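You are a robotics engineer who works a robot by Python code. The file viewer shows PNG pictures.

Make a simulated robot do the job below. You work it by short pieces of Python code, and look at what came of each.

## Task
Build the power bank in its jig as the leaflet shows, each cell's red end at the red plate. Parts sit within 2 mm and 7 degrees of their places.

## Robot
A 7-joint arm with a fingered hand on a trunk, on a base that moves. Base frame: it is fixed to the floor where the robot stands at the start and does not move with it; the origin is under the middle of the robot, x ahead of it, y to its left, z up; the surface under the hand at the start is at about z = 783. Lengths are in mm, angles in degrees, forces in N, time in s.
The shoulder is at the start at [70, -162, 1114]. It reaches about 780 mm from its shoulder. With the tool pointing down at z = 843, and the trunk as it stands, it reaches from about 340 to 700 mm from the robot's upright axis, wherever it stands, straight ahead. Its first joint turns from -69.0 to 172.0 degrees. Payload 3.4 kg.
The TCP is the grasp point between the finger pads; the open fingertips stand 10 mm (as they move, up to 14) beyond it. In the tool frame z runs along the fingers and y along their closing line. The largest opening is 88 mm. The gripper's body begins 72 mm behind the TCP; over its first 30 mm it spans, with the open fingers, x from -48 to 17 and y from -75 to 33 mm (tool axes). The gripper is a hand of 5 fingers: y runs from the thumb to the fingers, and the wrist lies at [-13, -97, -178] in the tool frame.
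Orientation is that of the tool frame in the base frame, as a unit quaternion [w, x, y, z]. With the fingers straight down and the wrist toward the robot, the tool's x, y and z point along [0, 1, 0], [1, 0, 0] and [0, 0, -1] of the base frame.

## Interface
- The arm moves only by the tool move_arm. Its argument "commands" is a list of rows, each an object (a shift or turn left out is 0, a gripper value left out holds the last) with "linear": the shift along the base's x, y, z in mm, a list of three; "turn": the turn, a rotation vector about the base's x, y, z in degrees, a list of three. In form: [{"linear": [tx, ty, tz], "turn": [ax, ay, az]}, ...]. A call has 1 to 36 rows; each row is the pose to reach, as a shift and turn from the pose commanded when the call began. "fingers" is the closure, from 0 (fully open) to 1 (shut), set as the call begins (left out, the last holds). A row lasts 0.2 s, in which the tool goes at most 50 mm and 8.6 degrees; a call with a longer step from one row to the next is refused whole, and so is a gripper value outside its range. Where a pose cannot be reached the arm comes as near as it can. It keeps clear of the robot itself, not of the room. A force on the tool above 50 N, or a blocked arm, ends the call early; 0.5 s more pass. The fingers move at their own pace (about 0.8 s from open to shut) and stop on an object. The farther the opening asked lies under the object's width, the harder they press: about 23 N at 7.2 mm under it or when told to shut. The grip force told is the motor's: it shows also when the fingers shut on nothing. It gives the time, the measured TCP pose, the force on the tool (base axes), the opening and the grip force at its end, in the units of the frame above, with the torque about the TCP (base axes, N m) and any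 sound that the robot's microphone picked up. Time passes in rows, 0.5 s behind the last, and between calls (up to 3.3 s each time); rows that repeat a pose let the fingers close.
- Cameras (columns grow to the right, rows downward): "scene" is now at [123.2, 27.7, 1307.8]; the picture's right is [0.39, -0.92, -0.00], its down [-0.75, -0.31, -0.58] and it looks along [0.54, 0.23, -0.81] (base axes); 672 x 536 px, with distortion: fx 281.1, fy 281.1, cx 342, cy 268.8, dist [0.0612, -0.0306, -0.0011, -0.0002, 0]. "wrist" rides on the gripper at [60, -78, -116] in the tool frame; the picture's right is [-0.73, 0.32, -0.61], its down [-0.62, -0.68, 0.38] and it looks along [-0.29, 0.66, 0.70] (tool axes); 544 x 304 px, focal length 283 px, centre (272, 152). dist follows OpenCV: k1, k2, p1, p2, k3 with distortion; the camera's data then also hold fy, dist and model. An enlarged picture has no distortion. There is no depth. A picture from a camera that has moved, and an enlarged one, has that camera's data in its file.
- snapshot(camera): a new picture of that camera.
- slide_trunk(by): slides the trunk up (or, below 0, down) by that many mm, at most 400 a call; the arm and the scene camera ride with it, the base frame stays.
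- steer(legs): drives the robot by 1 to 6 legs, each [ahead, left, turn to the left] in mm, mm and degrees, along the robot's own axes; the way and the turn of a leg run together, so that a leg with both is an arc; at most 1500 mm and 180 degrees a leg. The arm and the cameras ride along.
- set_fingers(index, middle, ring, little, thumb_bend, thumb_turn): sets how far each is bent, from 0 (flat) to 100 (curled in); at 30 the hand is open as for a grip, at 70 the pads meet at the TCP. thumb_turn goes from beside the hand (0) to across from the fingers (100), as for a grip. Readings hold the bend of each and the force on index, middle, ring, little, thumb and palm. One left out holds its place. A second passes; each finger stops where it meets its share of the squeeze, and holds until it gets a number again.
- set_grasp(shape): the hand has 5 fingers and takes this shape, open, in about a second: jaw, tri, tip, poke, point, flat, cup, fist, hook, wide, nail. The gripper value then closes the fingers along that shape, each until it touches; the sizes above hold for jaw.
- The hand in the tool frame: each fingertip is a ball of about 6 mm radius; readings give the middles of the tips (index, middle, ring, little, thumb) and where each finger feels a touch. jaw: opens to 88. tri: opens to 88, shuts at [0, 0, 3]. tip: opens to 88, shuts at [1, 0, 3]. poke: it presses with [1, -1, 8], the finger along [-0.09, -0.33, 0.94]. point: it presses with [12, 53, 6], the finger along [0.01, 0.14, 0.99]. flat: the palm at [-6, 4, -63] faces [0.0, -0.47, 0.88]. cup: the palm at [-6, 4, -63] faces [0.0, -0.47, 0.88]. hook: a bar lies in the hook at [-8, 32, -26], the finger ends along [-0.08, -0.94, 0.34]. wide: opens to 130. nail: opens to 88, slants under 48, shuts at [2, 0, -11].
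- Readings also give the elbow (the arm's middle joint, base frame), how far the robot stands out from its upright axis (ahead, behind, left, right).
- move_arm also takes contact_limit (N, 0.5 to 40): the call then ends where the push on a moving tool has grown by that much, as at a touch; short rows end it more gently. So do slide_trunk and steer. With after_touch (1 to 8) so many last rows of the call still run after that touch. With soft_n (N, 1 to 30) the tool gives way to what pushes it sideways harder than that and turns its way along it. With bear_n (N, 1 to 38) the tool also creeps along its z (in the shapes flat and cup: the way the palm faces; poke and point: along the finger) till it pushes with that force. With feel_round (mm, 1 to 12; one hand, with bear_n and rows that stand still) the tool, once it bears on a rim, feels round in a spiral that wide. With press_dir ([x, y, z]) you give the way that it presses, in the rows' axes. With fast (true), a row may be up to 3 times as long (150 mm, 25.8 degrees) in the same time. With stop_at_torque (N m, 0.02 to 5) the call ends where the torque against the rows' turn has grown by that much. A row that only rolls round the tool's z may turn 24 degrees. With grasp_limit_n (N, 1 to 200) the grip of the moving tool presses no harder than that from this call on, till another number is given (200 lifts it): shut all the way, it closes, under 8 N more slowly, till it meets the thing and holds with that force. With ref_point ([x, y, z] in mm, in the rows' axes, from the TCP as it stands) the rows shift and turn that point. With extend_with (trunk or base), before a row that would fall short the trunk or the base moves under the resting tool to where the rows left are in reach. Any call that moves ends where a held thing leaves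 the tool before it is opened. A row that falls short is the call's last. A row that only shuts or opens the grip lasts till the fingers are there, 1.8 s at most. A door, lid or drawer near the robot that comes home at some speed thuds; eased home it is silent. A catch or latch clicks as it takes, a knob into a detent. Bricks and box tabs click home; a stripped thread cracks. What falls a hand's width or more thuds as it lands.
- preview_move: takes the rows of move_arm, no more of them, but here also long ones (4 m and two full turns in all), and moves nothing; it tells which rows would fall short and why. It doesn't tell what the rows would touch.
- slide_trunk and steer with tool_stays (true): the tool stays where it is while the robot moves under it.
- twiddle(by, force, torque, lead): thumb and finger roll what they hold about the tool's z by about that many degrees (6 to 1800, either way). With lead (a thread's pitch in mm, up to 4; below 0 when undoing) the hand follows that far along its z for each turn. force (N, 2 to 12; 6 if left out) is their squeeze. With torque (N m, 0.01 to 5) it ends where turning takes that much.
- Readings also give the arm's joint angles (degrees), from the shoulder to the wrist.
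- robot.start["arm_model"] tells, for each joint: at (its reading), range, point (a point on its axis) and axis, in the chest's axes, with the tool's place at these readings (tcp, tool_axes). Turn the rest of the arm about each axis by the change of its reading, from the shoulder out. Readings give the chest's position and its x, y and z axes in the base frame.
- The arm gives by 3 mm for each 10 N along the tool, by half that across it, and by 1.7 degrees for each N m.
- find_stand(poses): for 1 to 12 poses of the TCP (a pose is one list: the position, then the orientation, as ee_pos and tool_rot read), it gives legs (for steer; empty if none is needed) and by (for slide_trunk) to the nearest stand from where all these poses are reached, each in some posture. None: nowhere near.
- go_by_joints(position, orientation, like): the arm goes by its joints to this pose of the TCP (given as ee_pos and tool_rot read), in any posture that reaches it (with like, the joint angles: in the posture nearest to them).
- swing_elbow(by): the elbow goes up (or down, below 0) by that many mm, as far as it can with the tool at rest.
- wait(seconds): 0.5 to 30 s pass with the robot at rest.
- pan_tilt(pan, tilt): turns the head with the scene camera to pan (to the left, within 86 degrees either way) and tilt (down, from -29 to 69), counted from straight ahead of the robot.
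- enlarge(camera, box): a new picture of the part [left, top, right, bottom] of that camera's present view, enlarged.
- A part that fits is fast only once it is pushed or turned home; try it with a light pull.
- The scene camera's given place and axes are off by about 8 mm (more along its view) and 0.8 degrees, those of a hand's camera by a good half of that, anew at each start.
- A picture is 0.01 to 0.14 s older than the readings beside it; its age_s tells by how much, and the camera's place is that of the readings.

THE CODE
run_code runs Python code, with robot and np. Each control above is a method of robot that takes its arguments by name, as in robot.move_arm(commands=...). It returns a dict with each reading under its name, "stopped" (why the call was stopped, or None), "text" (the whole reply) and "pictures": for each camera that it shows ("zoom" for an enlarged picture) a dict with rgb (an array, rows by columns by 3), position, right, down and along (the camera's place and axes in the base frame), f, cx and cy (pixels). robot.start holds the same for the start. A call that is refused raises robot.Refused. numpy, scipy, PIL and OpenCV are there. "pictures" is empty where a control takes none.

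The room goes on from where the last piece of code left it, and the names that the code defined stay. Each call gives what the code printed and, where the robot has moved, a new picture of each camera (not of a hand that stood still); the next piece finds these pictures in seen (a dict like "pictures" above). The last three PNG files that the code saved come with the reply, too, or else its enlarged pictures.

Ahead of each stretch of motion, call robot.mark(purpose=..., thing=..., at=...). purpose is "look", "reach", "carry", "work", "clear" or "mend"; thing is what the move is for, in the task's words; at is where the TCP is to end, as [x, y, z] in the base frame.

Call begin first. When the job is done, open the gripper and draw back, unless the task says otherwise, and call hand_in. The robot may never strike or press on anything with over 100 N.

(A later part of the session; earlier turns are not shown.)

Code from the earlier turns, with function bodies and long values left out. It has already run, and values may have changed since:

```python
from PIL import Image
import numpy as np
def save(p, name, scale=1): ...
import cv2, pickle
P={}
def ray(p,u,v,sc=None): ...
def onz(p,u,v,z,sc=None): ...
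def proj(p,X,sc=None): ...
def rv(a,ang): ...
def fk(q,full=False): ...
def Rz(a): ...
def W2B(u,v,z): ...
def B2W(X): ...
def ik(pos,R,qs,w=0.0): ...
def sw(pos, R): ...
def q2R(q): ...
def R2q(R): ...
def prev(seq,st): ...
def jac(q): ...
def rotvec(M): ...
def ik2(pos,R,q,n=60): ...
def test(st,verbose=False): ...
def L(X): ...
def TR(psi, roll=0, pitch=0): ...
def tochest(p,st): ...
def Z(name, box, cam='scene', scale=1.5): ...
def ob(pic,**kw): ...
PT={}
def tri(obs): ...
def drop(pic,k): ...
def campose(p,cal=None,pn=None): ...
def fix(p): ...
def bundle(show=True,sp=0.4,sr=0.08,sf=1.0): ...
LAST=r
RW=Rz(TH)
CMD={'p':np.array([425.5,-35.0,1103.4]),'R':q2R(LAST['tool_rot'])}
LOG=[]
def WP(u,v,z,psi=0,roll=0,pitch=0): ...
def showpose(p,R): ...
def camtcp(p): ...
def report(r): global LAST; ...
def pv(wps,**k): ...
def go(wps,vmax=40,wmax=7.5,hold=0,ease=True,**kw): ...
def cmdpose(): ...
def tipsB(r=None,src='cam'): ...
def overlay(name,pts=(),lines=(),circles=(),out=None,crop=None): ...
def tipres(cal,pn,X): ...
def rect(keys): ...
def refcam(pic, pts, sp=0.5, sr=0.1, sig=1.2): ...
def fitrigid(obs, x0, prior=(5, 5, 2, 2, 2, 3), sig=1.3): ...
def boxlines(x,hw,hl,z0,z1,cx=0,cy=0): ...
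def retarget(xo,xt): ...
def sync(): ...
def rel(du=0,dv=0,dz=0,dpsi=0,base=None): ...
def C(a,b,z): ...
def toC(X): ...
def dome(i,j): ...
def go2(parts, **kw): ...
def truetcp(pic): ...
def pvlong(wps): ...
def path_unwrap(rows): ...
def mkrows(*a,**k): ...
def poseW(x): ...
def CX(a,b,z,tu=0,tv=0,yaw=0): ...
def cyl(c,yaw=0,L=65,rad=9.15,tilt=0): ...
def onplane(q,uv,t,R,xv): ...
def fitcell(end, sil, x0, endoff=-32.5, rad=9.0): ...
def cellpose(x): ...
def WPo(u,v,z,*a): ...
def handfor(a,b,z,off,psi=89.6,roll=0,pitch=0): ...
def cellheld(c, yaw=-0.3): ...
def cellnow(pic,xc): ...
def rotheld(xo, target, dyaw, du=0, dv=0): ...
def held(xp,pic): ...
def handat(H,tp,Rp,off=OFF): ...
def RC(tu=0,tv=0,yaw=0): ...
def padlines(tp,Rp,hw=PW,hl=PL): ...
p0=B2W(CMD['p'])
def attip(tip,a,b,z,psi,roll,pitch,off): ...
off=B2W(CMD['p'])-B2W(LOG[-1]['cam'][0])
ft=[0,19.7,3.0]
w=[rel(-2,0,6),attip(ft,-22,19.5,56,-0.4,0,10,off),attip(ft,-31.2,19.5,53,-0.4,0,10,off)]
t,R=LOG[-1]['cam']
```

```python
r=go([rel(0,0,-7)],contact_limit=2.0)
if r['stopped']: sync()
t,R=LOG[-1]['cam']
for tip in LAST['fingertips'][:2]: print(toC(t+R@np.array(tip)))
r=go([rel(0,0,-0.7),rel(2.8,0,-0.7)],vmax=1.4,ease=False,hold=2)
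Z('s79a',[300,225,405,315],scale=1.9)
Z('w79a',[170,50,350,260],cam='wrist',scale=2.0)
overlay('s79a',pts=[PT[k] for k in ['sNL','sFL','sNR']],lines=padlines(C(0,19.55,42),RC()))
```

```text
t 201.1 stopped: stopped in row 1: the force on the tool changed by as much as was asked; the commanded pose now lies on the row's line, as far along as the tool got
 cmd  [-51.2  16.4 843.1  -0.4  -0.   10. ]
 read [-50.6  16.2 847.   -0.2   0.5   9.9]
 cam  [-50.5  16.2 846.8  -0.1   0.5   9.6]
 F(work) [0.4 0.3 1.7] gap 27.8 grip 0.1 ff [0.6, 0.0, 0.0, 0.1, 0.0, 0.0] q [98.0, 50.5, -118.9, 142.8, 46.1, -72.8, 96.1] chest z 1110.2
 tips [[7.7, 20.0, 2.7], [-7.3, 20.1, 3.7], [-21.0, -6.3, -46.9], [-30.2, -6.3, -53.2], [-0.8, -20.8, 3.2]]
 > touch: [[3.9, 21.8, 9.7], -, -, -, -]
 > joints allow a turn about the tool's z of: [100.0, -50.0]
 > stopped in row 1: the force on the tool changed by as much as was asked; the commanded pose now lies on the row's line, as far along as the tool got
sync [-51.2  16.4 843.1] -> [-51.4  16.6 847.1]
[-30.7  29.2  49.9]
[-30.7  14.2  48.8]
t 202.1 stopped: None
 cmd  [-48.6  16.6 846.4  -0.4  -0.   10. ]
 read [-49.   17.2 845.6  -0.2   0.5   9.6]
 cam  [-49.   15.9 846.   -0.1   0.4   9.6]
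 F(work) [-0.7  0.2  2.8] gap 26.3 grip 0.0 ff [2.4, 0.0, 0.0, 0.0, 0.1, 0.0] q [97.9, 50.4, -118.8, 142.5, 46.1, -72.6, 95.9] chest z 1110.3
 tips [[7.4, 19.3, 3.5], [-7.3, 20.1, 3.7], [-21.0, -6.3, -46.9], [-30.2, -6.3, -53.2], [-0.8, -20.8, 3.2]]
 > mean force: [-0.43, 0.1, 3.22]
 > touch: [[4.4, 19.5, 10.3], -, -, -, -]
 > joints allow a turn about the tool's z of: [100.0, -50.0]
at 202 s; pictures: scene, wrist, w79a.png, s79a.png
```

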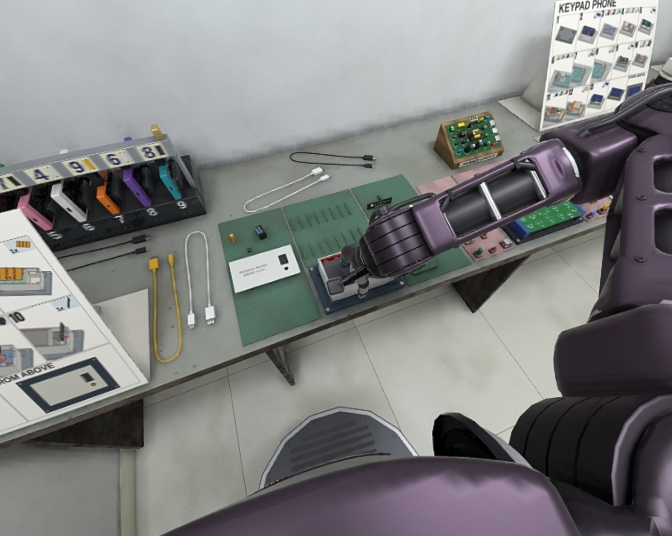

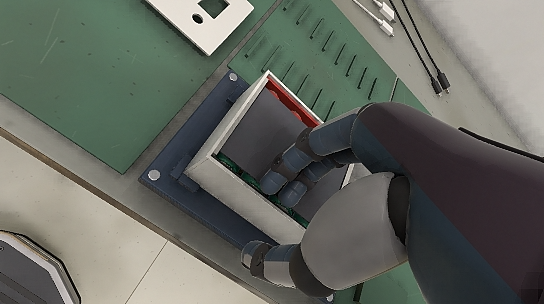

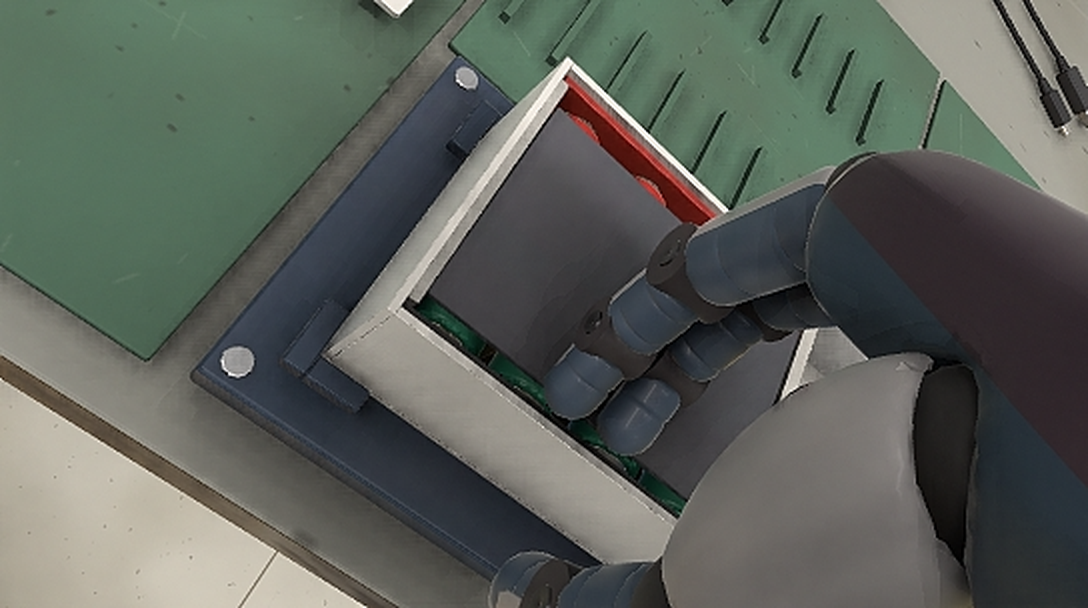

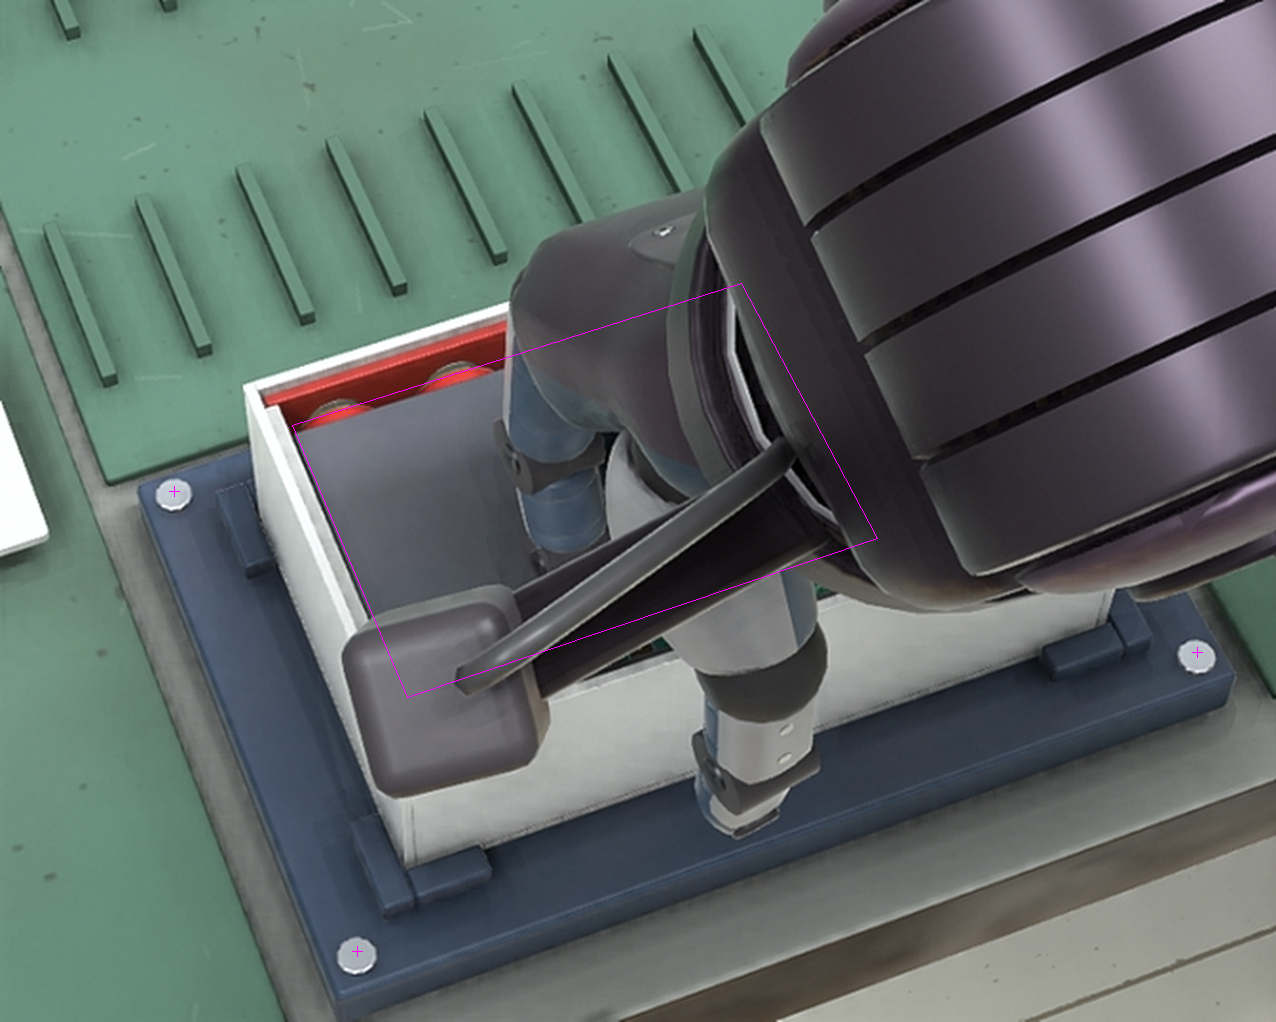

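```python
def edgeA(name,bs=(58,42,41),z=42):
    # find pad's far edge (red/dark -> grey) along a, in case frame
    p=P[name]; q=fix(p); s=p['scale']; im=p['rgb'].astype(float); out=[]
    for b in bs:
        A=np.arange(23,33,0.05); uv=np.array([proj(q,C(a,b,z)) for a in A])/s-0.5
        v=cv2.remap((im[...,0]-im[...,2]).astype(np.float32),uv[:,0].astype(np.float32)[None],uv[:,1].astype(np.float32)[None],cv2.INTER_LINEAR)[0]
        lo=np.median(v[:30]); i=np.argmax(v>lo+0.5*(v[:].max()-lo)*0.8); out.append(A[i])
    return np.round(out,2)
refcam('s78a',{'sFL':(173,495),'sNL':(356,956),'sNR':(1196,657),'CFL':(244,385)})
refcam('s79a',{'sFL':(173,495),'sNL':(356,956),'sNR':(1196,657),'CFL':(244,385)})
for n in ['s74a','s78a','s79a']: print(n,edgeA(n,bs=(55,52,33,30)))
```

```text
refcam ('scene', 115) [ 0.04 -0.02  0.12 -0.05 -0.01  0.03] before [ 0.6 -2.6  1.1 -2.9  1.1 -3.5 -0.4 -2.3] after [ 0.2 -0.1  0.2 -0.2  0.4 -0.1 -0.8  0.3]
refcam ('scene', 117) [ 0.08 -0.09  0.07 -0.06 -0.02  0.03] before [ 1.3 -3.5  1.8 -4.2  1.4 -4.5  0.3 -3.4] after [ 0.2  0.   0.3 -0.3  0.2 -0.1 -0.7  0.3]
s74a [27.  26.9 26.6 26.6]
s78a [27.1 27.1 26.9 26.9]
s79a [27.6 27.6 27.4 27.4]
at 202 s; pictures: none, as the robot has not moved
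```

```python
r=go([rel(1.6,0,0)],vmax=0.8,ease=False,hold=1)
Z('s80a',[300,225,405,315],scale=1.9)
refcam('s80a',{'sFL':(173,495),'sNL':(356,956),'sNR':(1196,657),'CFL':(244,385)})
print(edgeA('s80a',bs=(55,52,33,30)))
```

```text
t 203.2 stopped: None
 cmd  [-47.   16.6 846.4  -0.4  -0.   10. ]
 read [-48.4  16.7 847.6  -0.1   0.6   9.7]
 cam  [-47.8  15.5 846.5  -0.2   0.4   9.6]
 F(work) [-0.8 -0.5  2.8] gap 27.0 grip 0.1 ff [2.7, 0.0, 0.0, 0.0, 0.0, 0.0] q [98.0, 50.5, -118.8, 142.2, 46.3, -72.5, 95.6] chest z 1110.3
 tips [[7.8, 20.6, 4.2], [-7.3, 20.1, 3.7], [-21.0, -6.3, -46.9], [-30.2, -6.3, -53.2], [-0.8, -20.8, 3.2]]
 > touch: [[6.6, 22.0, 10.5], -, -, -, -]
 > joints allow a turn about the tool's z of: [100.0, -50.0]
refcam ('scene', 118) [ 0.07 -0.05  0.09 -0.06 -0.02  0.03] before [ 0.8 -3.1  1.3 -3.6  1.  -4.1 -0.2 -2.9] after [ 0.2  0.   0.3 -0.3  0.3 -0.1 -0.7  0.3]
[28.2 28.1 28.  28. ]
at 203 s; pictures: scene, wrist, s80a.png
```

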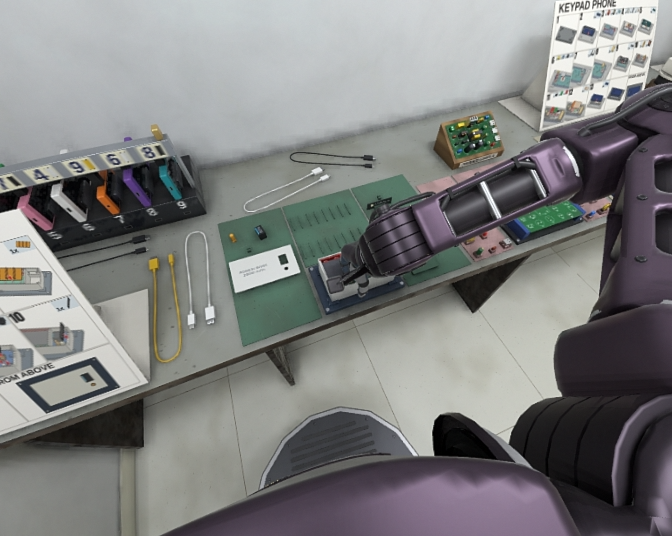

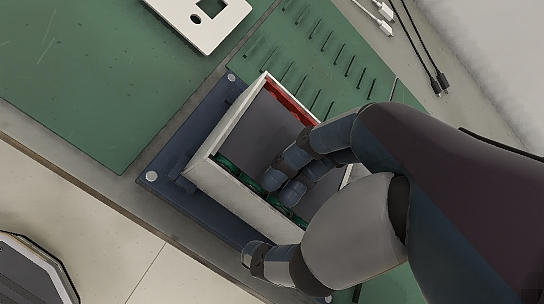

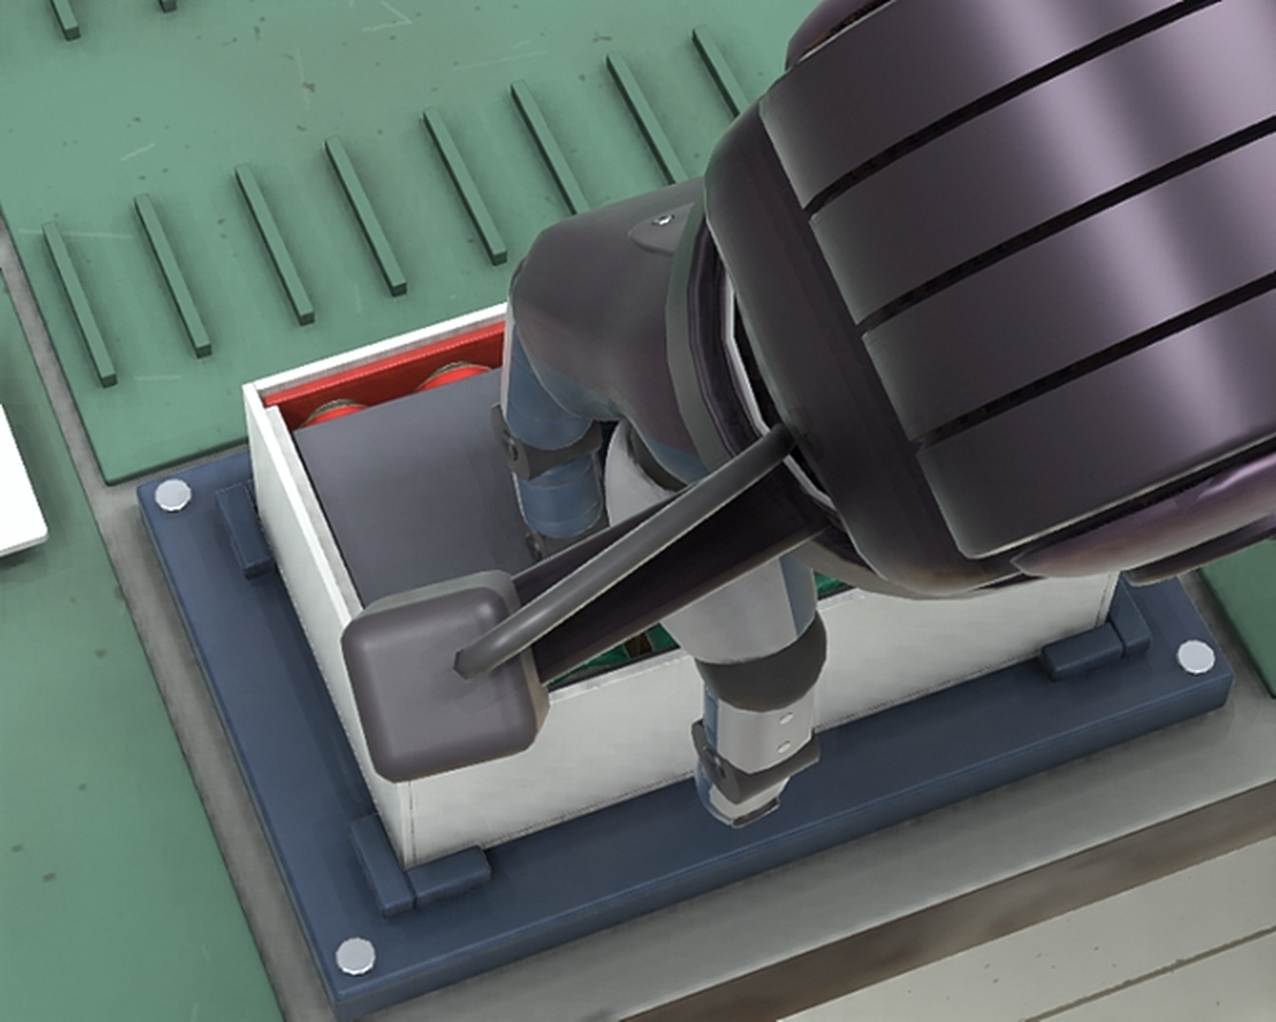

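```python
def show(name,crop=None,k=1,out=None):
    p=P[name]; s=p['scale']; im=Image.fromarray(p['rgb']).resize((int(p['rgb'].shape[1]*s*k),int(p['rgb'].shape[0]*s*k)),Image.LANCZOS)
    if crop: im=im.crop([int(c*k) for c in crop])
    im.save((out or 'v_'+name)+'.png'); print(name,im.size,p['cam'],B2W(fix(p)['position']))
show('w1b'); show('pcbA'); show('s67b',crop=[720,220,1200,660],k=2.4)
```

```text
w1b (1251, 699) wrist [ -41.7 -105.  1219.7]
pcbA (1344, 1076) scene [-280.3 -192.7 1297.9]
s67b (1152, 1056) scene [-274.   133.6 1285. ]
at 203 s; pictures: v_w1b.png, v_pcbA.png, v_s67b.png
```

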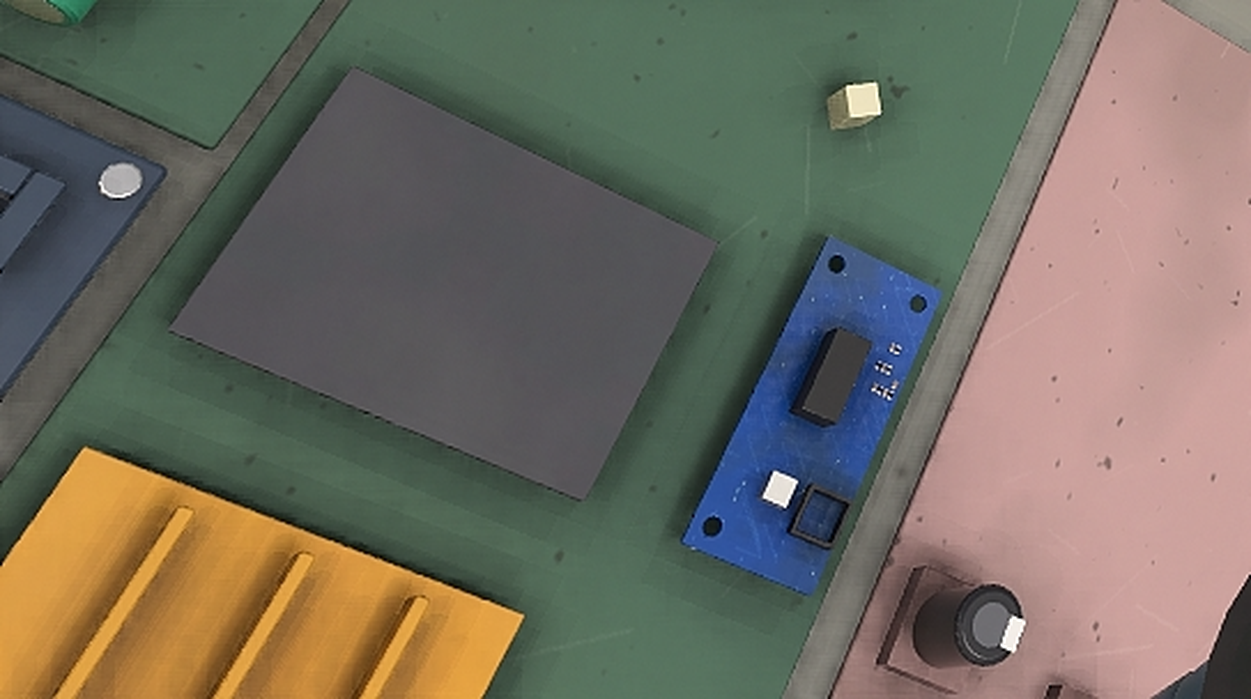

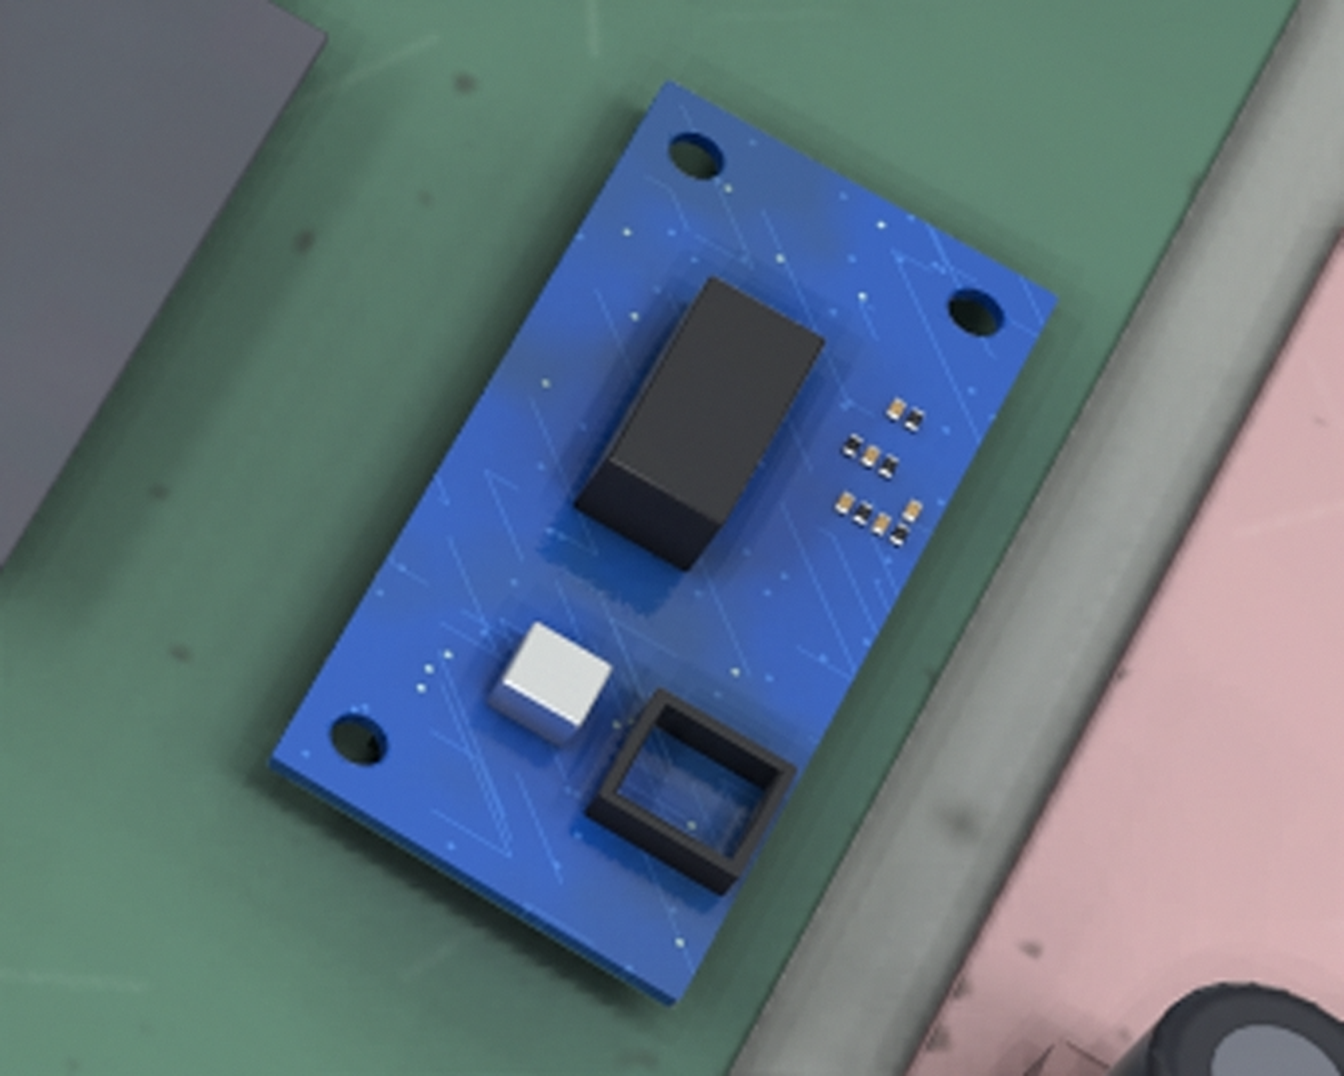

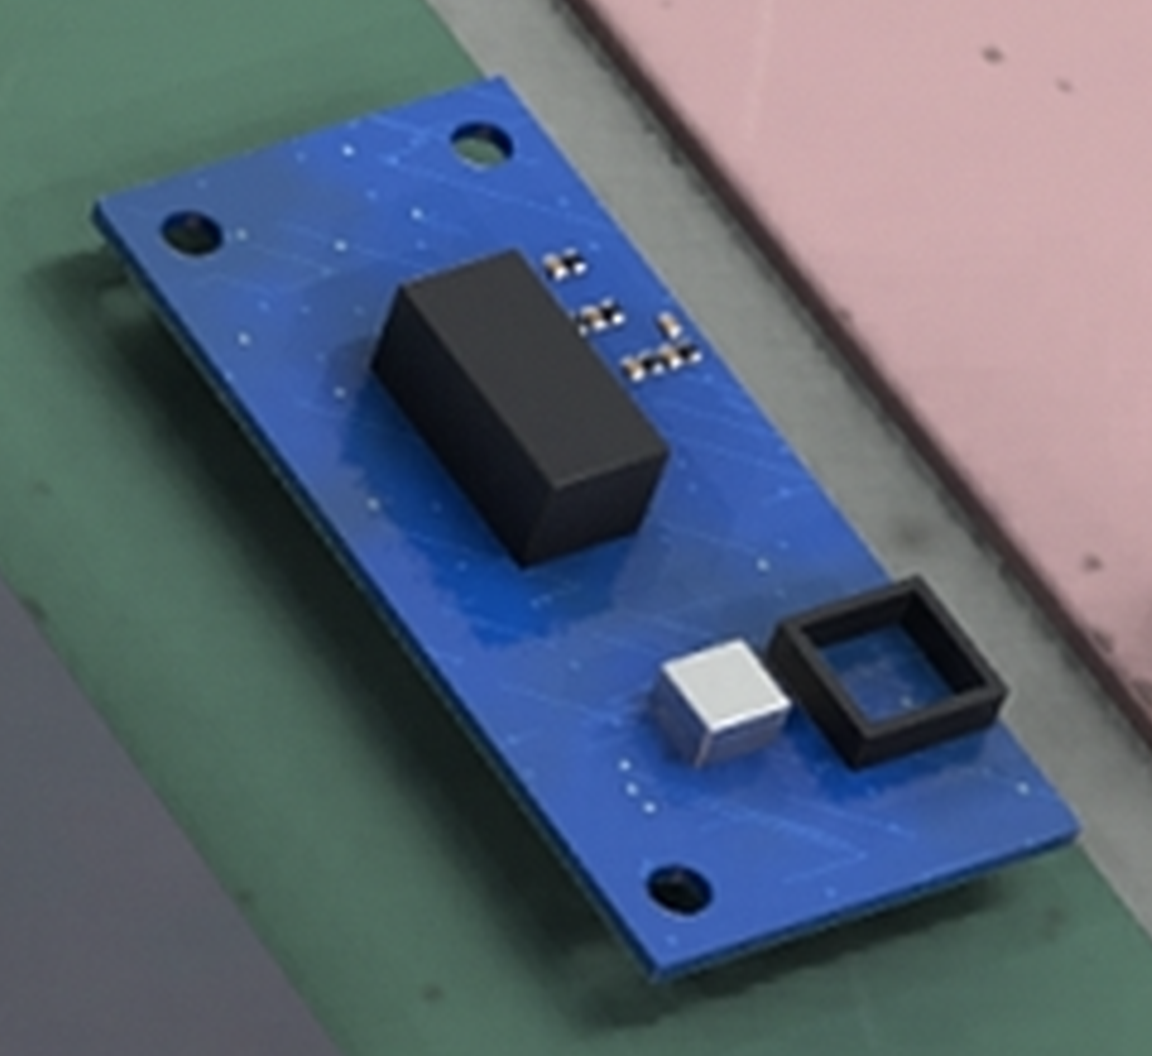

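```python
cv=lambda x,y:(720+x/2.4,220+y/2.4)
refcam('s67b',{'hFL':cv(191,233),'hFR':cv(481,144),'hNL':cv(678,889),'CFR':(147,665)})
obs={'bFL':((668,80),(97,199)),'bFR':((1058,298),(497,75)),'bNR':((675,998),(1079,829)),'bNL':((271,757),(658,968)),
'hFL':((696,156),(191,233)),'hFR':((976,312),(481,144)),'hNL':((359,739),(678,889)),
'cFL':((714,277),(402,286)),'cFR':((825,341),(515,249)),'cNR':((722,524),(668,448)),'cNL':((608,459),(553,487)),'cNLb':((574,503),(527,568)),
'swFL':((537,623),(665,663)),'swFR':((611,666),(740,640)),'swNR':((578,725),(789,703)),'swNL':((503,682),(711,728)),
'soFL':((661,689),(780,621)),'soFR':((797,768),(919,575)),'soNR':((736,873),(1008,688)),'soNL':((600,795),(866,736)),
'siFL':((669,706),(803,628)),'siFR':((779,771),(912,593)),'siNR':((729,857),(986,683)),'siNL':((618,792),(872,722))}
PB={}
for k,(a,b) in obs.items():
    PB[k]=B2W(tri([(fix(P['pcbA']),a),(fix(P['s67b']),cv(*b))])); print(k,PB[k])
show('w69a',crop=[0,0,400,300],k=2.5); show('s68a',crop=[720,160,1160,600],k=2.4); show('w61a',crop=[220,480,520,668],k=3)
```

```text
refcam ('scene', 101) [ 0.23  0.07  0.19 -0.02 -0.05 -0.03] before [ 0.4 -3.4  0.4 -4.4 -0.  -5.1 -1.5 -5.5] after [ 0.4  1.1  0.3  0.1  0.2 -0.8 -0.9 -0.5]
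bFL [  98.1 -215.4  791.3]
bFR [  98.3 -246.3  790.7]
bNR [  28.2 -245.6  790.9]
bNL [  28.4 -215.   790.6]
hFL [  93.3 -219.7  791. ]
hFR [  93.2 -241.8  791. ]
hNL [  33.3 -219.5  790.8]
cFL [  78.5 -224.4  798.9]
cFR [  78.7 -233.1  798.6]
cNR [  60.  -232.9  798.7]
cNL [  59.8 -224.2  798.9]
cNLb [  59.4 -224.1  792. ]
swFL [  47.  -225.7  795.1]
swFR [  47.1 -231.4  794.8]
swNR [  41.3 -231.3  794.8]
swNL [  41.4 -225.7  794.8]
soFL [  47.9 -235.   794.3]
soFR [  47.8 -245.2  794.4]
soNR [  37.3 -244.9  794.9]
soNL [  37.6 -234.8  794.2]
siFL [  46.8 -236.   794.4]
siFR [  47.  -244.3  794. ]
siNR [  38.3 -244.   794.6]
siNL [  38.4 -235.7  794.3]
w69a (1000, 750) wrist [-14.4 -85.6 909.6]
s68a (1056, 1056) scene [-274.1  133.2 1291.2]
w61a (900, 564) wrist [-49.6 -42.7 987.8]
at 203 s; pictures: v_w69a.png, v_s68a.png, v_w61a.png
```

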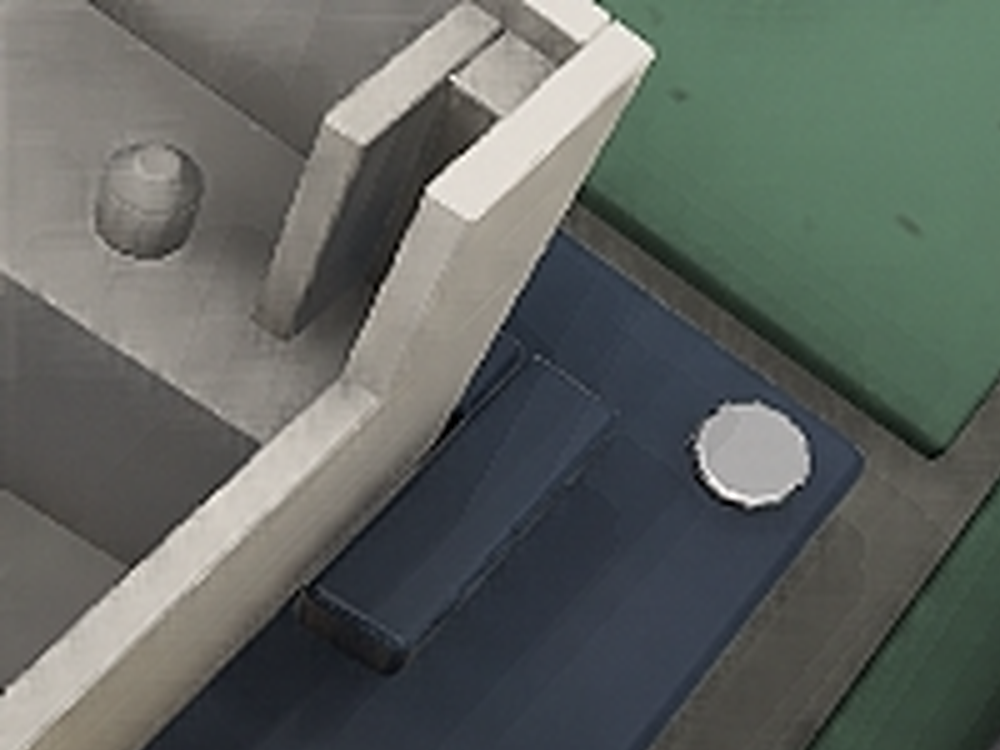

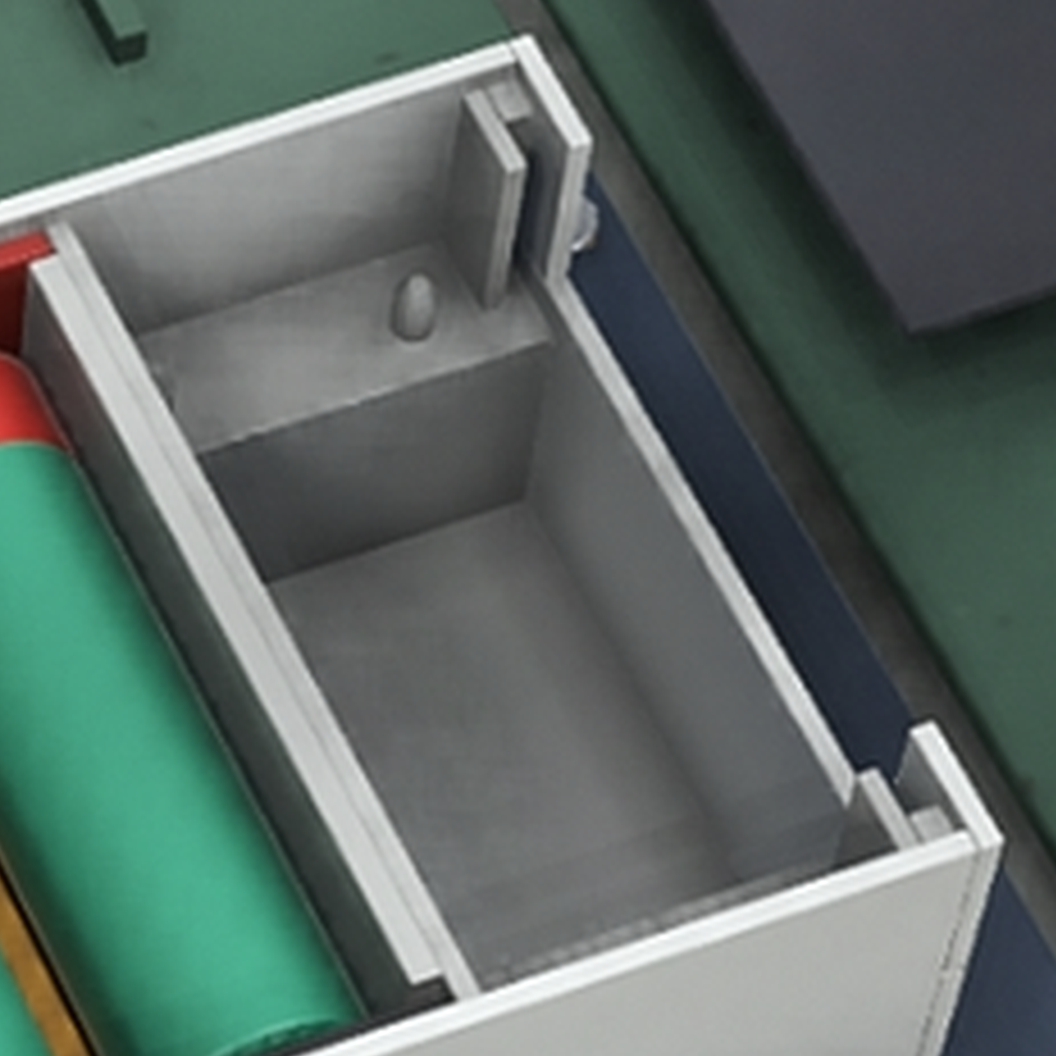

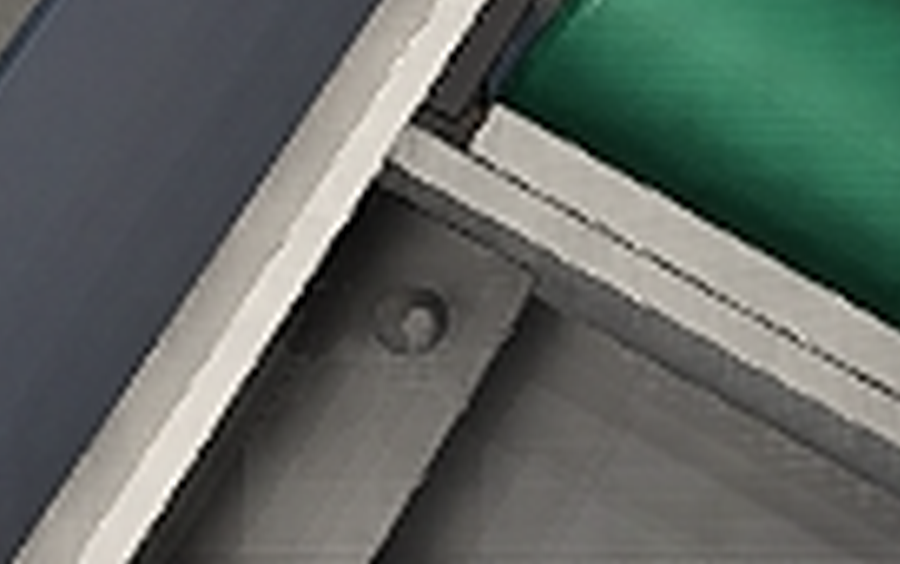

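```python
refcam('w69a',{'sFR':(752/2.5,454/2.5)})
refcam('s68a',{'sFL':(172,503),'sNL':(354,963),'sNR':(1192,665),'CFL':(242,394)})
wa=lambda x,y:(x/2.5,y/2.5); sa=lambda x,y:(720+x/2.4,160+y/2.4)
ob={'pintop':((155,162),(417,277)),'pinbase':((146,212),(413,322)),'guideNL':((324,122),(506,170)),'guideNR':((358,146),(526,164)),'guideBR':((287,338),(502,303)),'guideBL':((252,318),(484,308)),
'wallNL':((426,192),(569,148)),'wallNR':((470,220),(590,142)),'CFRo':((656,50),(530,35)),'cutL':((340,378),(548,285)),'cutR':((380,400),(567,277)),'stopNL':((448,76),(508,120))}
for k,(a,b) in ob.items():
    X=tri([(fix(P['w69a']),wa(*a)),(fix(P['s68a']),sa(*b))]); print(k,toC(X))
q=fix(P['w61a'])
for k,uv,z in [('pinNLbase',(410,320),24),('pinNLtop',(420,326),30),('div',(385,160),43.1),('div2',(900,447),43.1),('ledge',(533,278),24)]:
    print(k,toC(onz(q,220+uv[0]/3,480+uv[1]/3,790.9+z)))
q=fix(P['s68a'])
for k,uv,z in [('divR',(68,225),43.1),('divRn',(480,992),43.1),('guideN_FL',(858,775),42.5),('guideN_FR',(876,768),42.5),('wallN_FL',(911,730),44.4),('wallN_FR',(931,722),44.4),('stopN',(912,818),42.5),('ledgeedge',(400,398),24)]:
    print(k,toC(onz(q,*sa(*uv),790.9+z)))
```

```text
refcam ('wrist', 105) [ 0.09  0.61 -0.04  0.05 -0.01  0.03] before [-5.1 -2.8] after [-0.4 -0.3]
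refcam ('scene', 104) [ 0.03 -0.12  0.04 -0.07 -0.01  0.03] before [ 1.7 -2.9  2.6 -3.1  1.9 -4.2  1.4 -2.7] after [-0.  -0.1  0.3  0.1 -0.  -0.3 -0.2  0.2]
pintop [ 29.9 -55.2  30.7]
pinbase [ 29.9 -55.2  25.5]
guideNL [ 29.1 -60.9  42.4]
guideNR [ 28.9 -62.3  42.9]
guideBR [ 29.  -62.4  25.4]
guideBL [ 28.9 -60.9  25.5]
wallNL [ 28.1 -65.3  44.4]
wallNR [ 28.1 -67.1  44.4]
CFRo [ 38.9 -67.1  44.7]
cutL [ 27.7 -65.4  27.9]
cutR [ 27.9 -67.1  27.9]
stopNL [ 33.  -62.7  43.4]
pinNLbase [-29.7 -32.6  24. ]
pinNLtop [-29.8 -32.8  30. ]
div [-36.8 -27.8  43.1]
div2 [ -8.  -27.7  43.1]
ledge [-25.3 -28.   24. ]
divR [ 36.  -27.9  43.1]
divRn [-36.2 -27.9  43.1]
guideN_FL [-29.2 -61.   42.5]
guideN_FR [-29.1 -62.5  42.5]
wallN_FL [-28.1 -65.4  44.4]
wallN_FR [-28.  -67.1  44.4]
stopN [-33.9 -62.9  42.5]
ledgeedge [ 24.5 -51.8  24. ]
at 203 s; pictures: none, as the robot has not moved
```

```python
chip=np.array([69.25,-228.65,798.8])
robot.mark(purpose='reach',thing='circuit board',at=[float(x) for x in W2B(chip[0]+1,chip[1]-0.5,801)])
wps=[rel(1.0,0,0.5),rel(2,0,14),WPo(0,-90,872,0,4,5),WPo(55,-205,855,-0.3,1,1),WPo(chip[0]+1,chip[1]-0.3,828,-0.3,0,0)]
pv(wps)
r=go(wps)
r=robot.set_grasp(shape='tip'); report(r)
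r=go([WPo(chip[0]+1,chip[1]-0.3,813,-0.3,0,0)],fingers=0.74,hold=4)
def boxw(c,hu,hv,z0,z1,yaw=-0.33):
    R=RW@Rz(yaw); c0=W2B(c[0],c[1],0); L=[]
    for z in (z0,z1): L.append([c0+R@np.array([s[0]*hu,s[1]*hv,z]) for s in [(1,1),(1,-1),(-1,-1),(-1,1),(1,1)]])
    return L
Z('w81a',[170,110,350,290],cam='wrist',scale=2.0)
t,R=LOG[-1]['cam']
overlay('w81a',pts=[W2B(*PB[k]) for k in ['hFL','hFR','hNL']],lines=boxw(chip,9.35,4.35,790.9,798.8),circles=[(t+R@np.array(LAST['fingertips'][i]),6) for i in (0,4)])
Z('s81a',[300,225,405,315],scale=1.9)
overlay('s81a',pts=[PT[k] for k in ['sNL','sFL','sNR']],lines=padlines(C(0,19.55,42),RC()))
```

```text
9 rows: every row is in reach
t 205.6 stopped: None
 cmd  [  70.9 -227.8  828.    -0.3    0.     0. ]
 read [  70.8 -228.7  827.4   -0.5    0.3    0. ]
 cam  [  70.7 -229.2  827.1   -0.4    0.2   -0. ]
 F(work) [-0.1 -0.  -0.5] gap 26.6 grip 0.0 ff [0.0, 0.0, 0.0, 0.0, 0.0, 0.1] q [98.1, 72.2, -121.4, 98.9, 66.5, -33.1, 35.6] chest z 1110.2
 tips [[7.5, 19.8, 4.7], [-7.3, 20.1, 3.7], [-21.0, -6.3, -46.9], [-30.2, -6.3, -53.2], [0.8, -20.4, 3.4]]
 > joints allow a turn about the tool's z of: [120.0, 0.0]
t 206.5 stopped: None
 cmd  [  70.9 -227.8  828.    -0.3    0.     0. ]
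 read [  70.9 -228.5  827.5   -0.5    0.3    0. ]
 cam  [  70.6 -229.2  827.2   -0.4    0.2   -0. ]
 F(work) [0.  0.2 0.2] gap 78.3 grip 0.0 ff [0.0, 0.0, 0.1, 0.1, 0.1, 0.0] q [98.1, 72.3, -121.3, 99.0, 66.4, -33.1, 35.7] chest z 1110.2
 tips [[1.3, 44.0, 3.4], [-6.9, -2.2, -37.5], [-21.0, -6.3, -46.9], [-30.2, -6.3, -53.2], [-0.6, -48.1, 2.1]]
t 208.2 stopped: None
 cmd  [  70.9 -227.8  813.    -0.3    0.     0. ]
 read [  71.6 -228.7  811.8   -0.5    0.3    0. ]
 cam  [  71.7 -229.8  811.2   -0.5    0.2    0. ]
 F(work) [ 0.5  0.9 -0.3] gap 22.2 grip 0.0 ff [0.0, 0.1, 0.0, 0.0, 0.0, 0.1] q [95.5, 71.3, -121.4, 97.6, 64.3, -30.8, 37.4] chest z 1110.2
 tips [[0.1, 15.7, 3.7], [-6.9, -2.8, -40.4], [-21.0, -6.3, -46.9], [-30.2, -6.3, -53.2], [-0.6, -18.4, 2.4]]
 > mean force: [0.23, 0.04, -0.21]
 > joints allow a turn about the tool's z of: [120.0, 0.0]
at 208 s; pictures: scene, wrist, w81a.png, s81a.png
```

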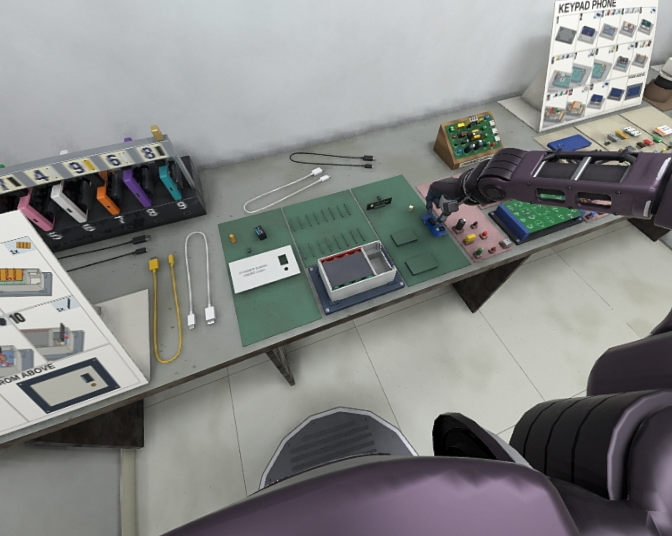

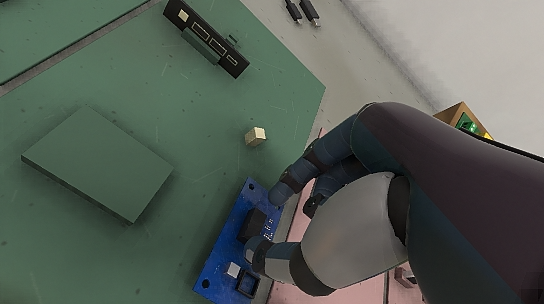

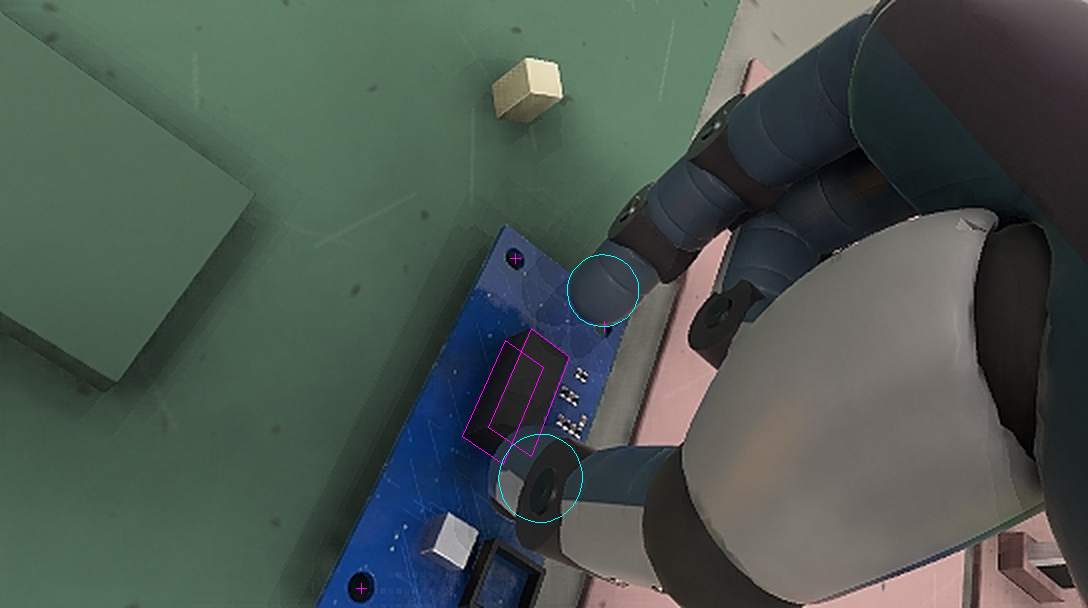

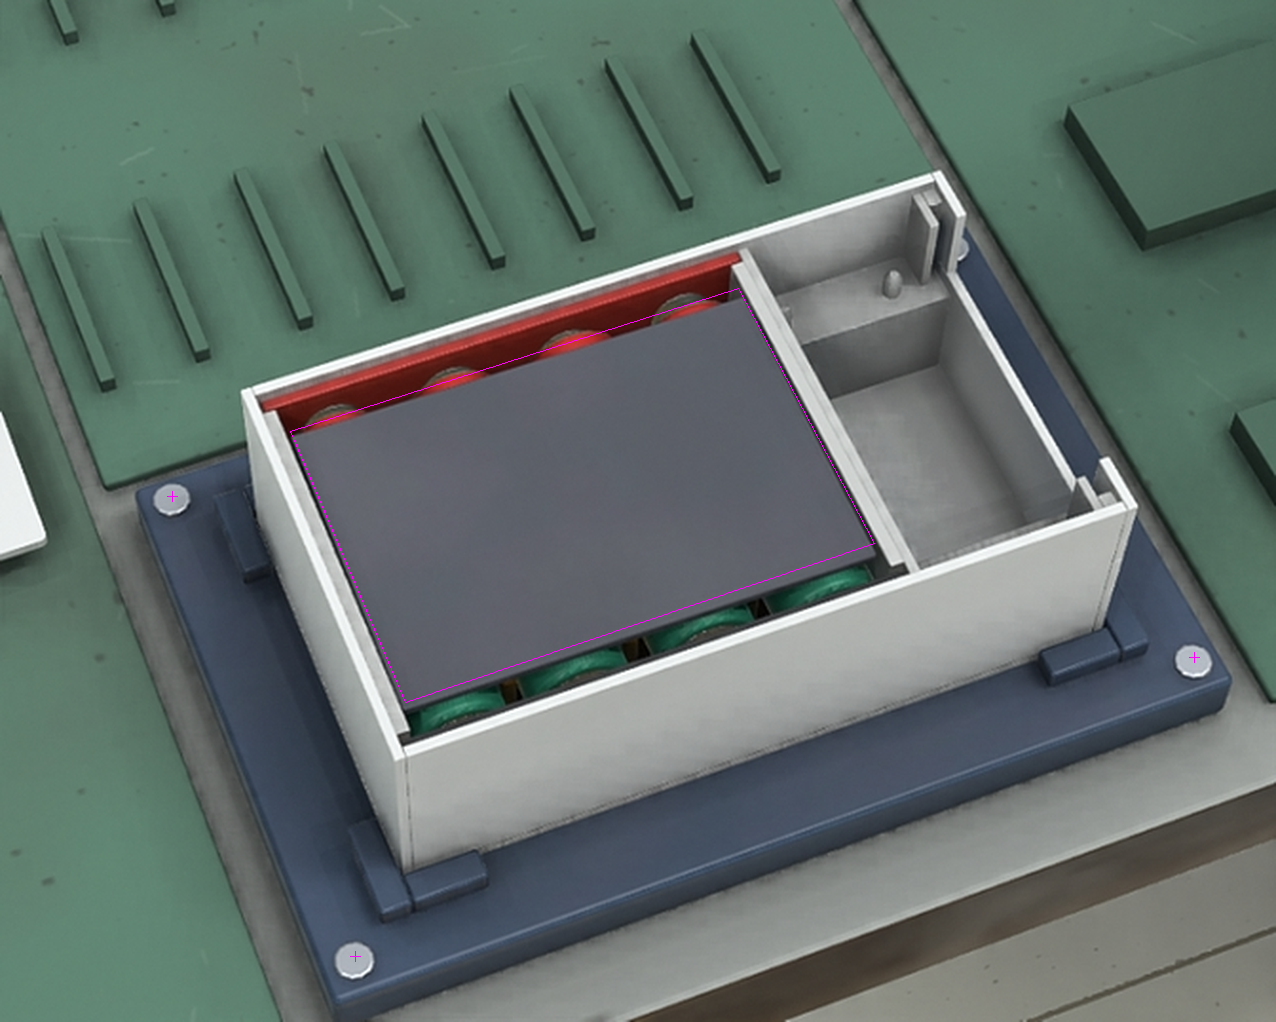

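```python
r=go([rel(0,0.8,-10.8,0.15)],contact_limit=2.0)
if r['stopped']: sync()
Z('w82a',[170,110,350,290],cam='wrist',scale=2.0)
t,R=LOG[-1]['cam']
overlay('w82a',pts=[W2B(*PB[k]) for k in ['hFL','hFR','hNL']],lines=boxw(chip,9.35,4.35,790.9,798.8),circles=[(t+R@np.array(LAST['fingertips'][i]),6) for i in (0,4)])
Z('s82a',[410,195,460,245],scale=1.6)
```

```text
t 209.5 stopped: stopped in row 1: the force on the tool changed by as much as was asked; the commanded pose now lies on the row's line, as far along as the tool got
 cmd  [  70.8 -227.   802.2   -0.2    0.     0. ]
 read [  71.3 -227.4  802.2    0.1    0.4    0.1]
 cam  [  71.4 -228.3  801.3   -0.     0.3    0.1]
 F(work) [-0.1 -0.3  1. ] gap 21.8 grip 0.0 ff [0.0, 0.0, 0.1, 0.1, 0.0, 0.0] q [93.8, 70.7, -121.4, 96.8, 63.4, -29.3, 37.9] chest z 1110.2
 tips [[0.1, 17.5, 3.6], [-6.9, -2.8, -40.4], [-21.0, -6.3, -46.9], [-30.2, -6.3, -53.2], [0.4, -17.9, 3.0]]
 > joints allow a turn about the tool's z of: [120.0, 0.0]
 > stopped in row 1: the force on the tool changed by as much as was asked; the commanded pose now lies on the row's line, as far along as the tool got
sync [  70.8 -227.   802.2] -> [  70.6 -227.3  802.7]
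at 209 s; pictures: scene, wrist, w82a.png, s82a.png
```

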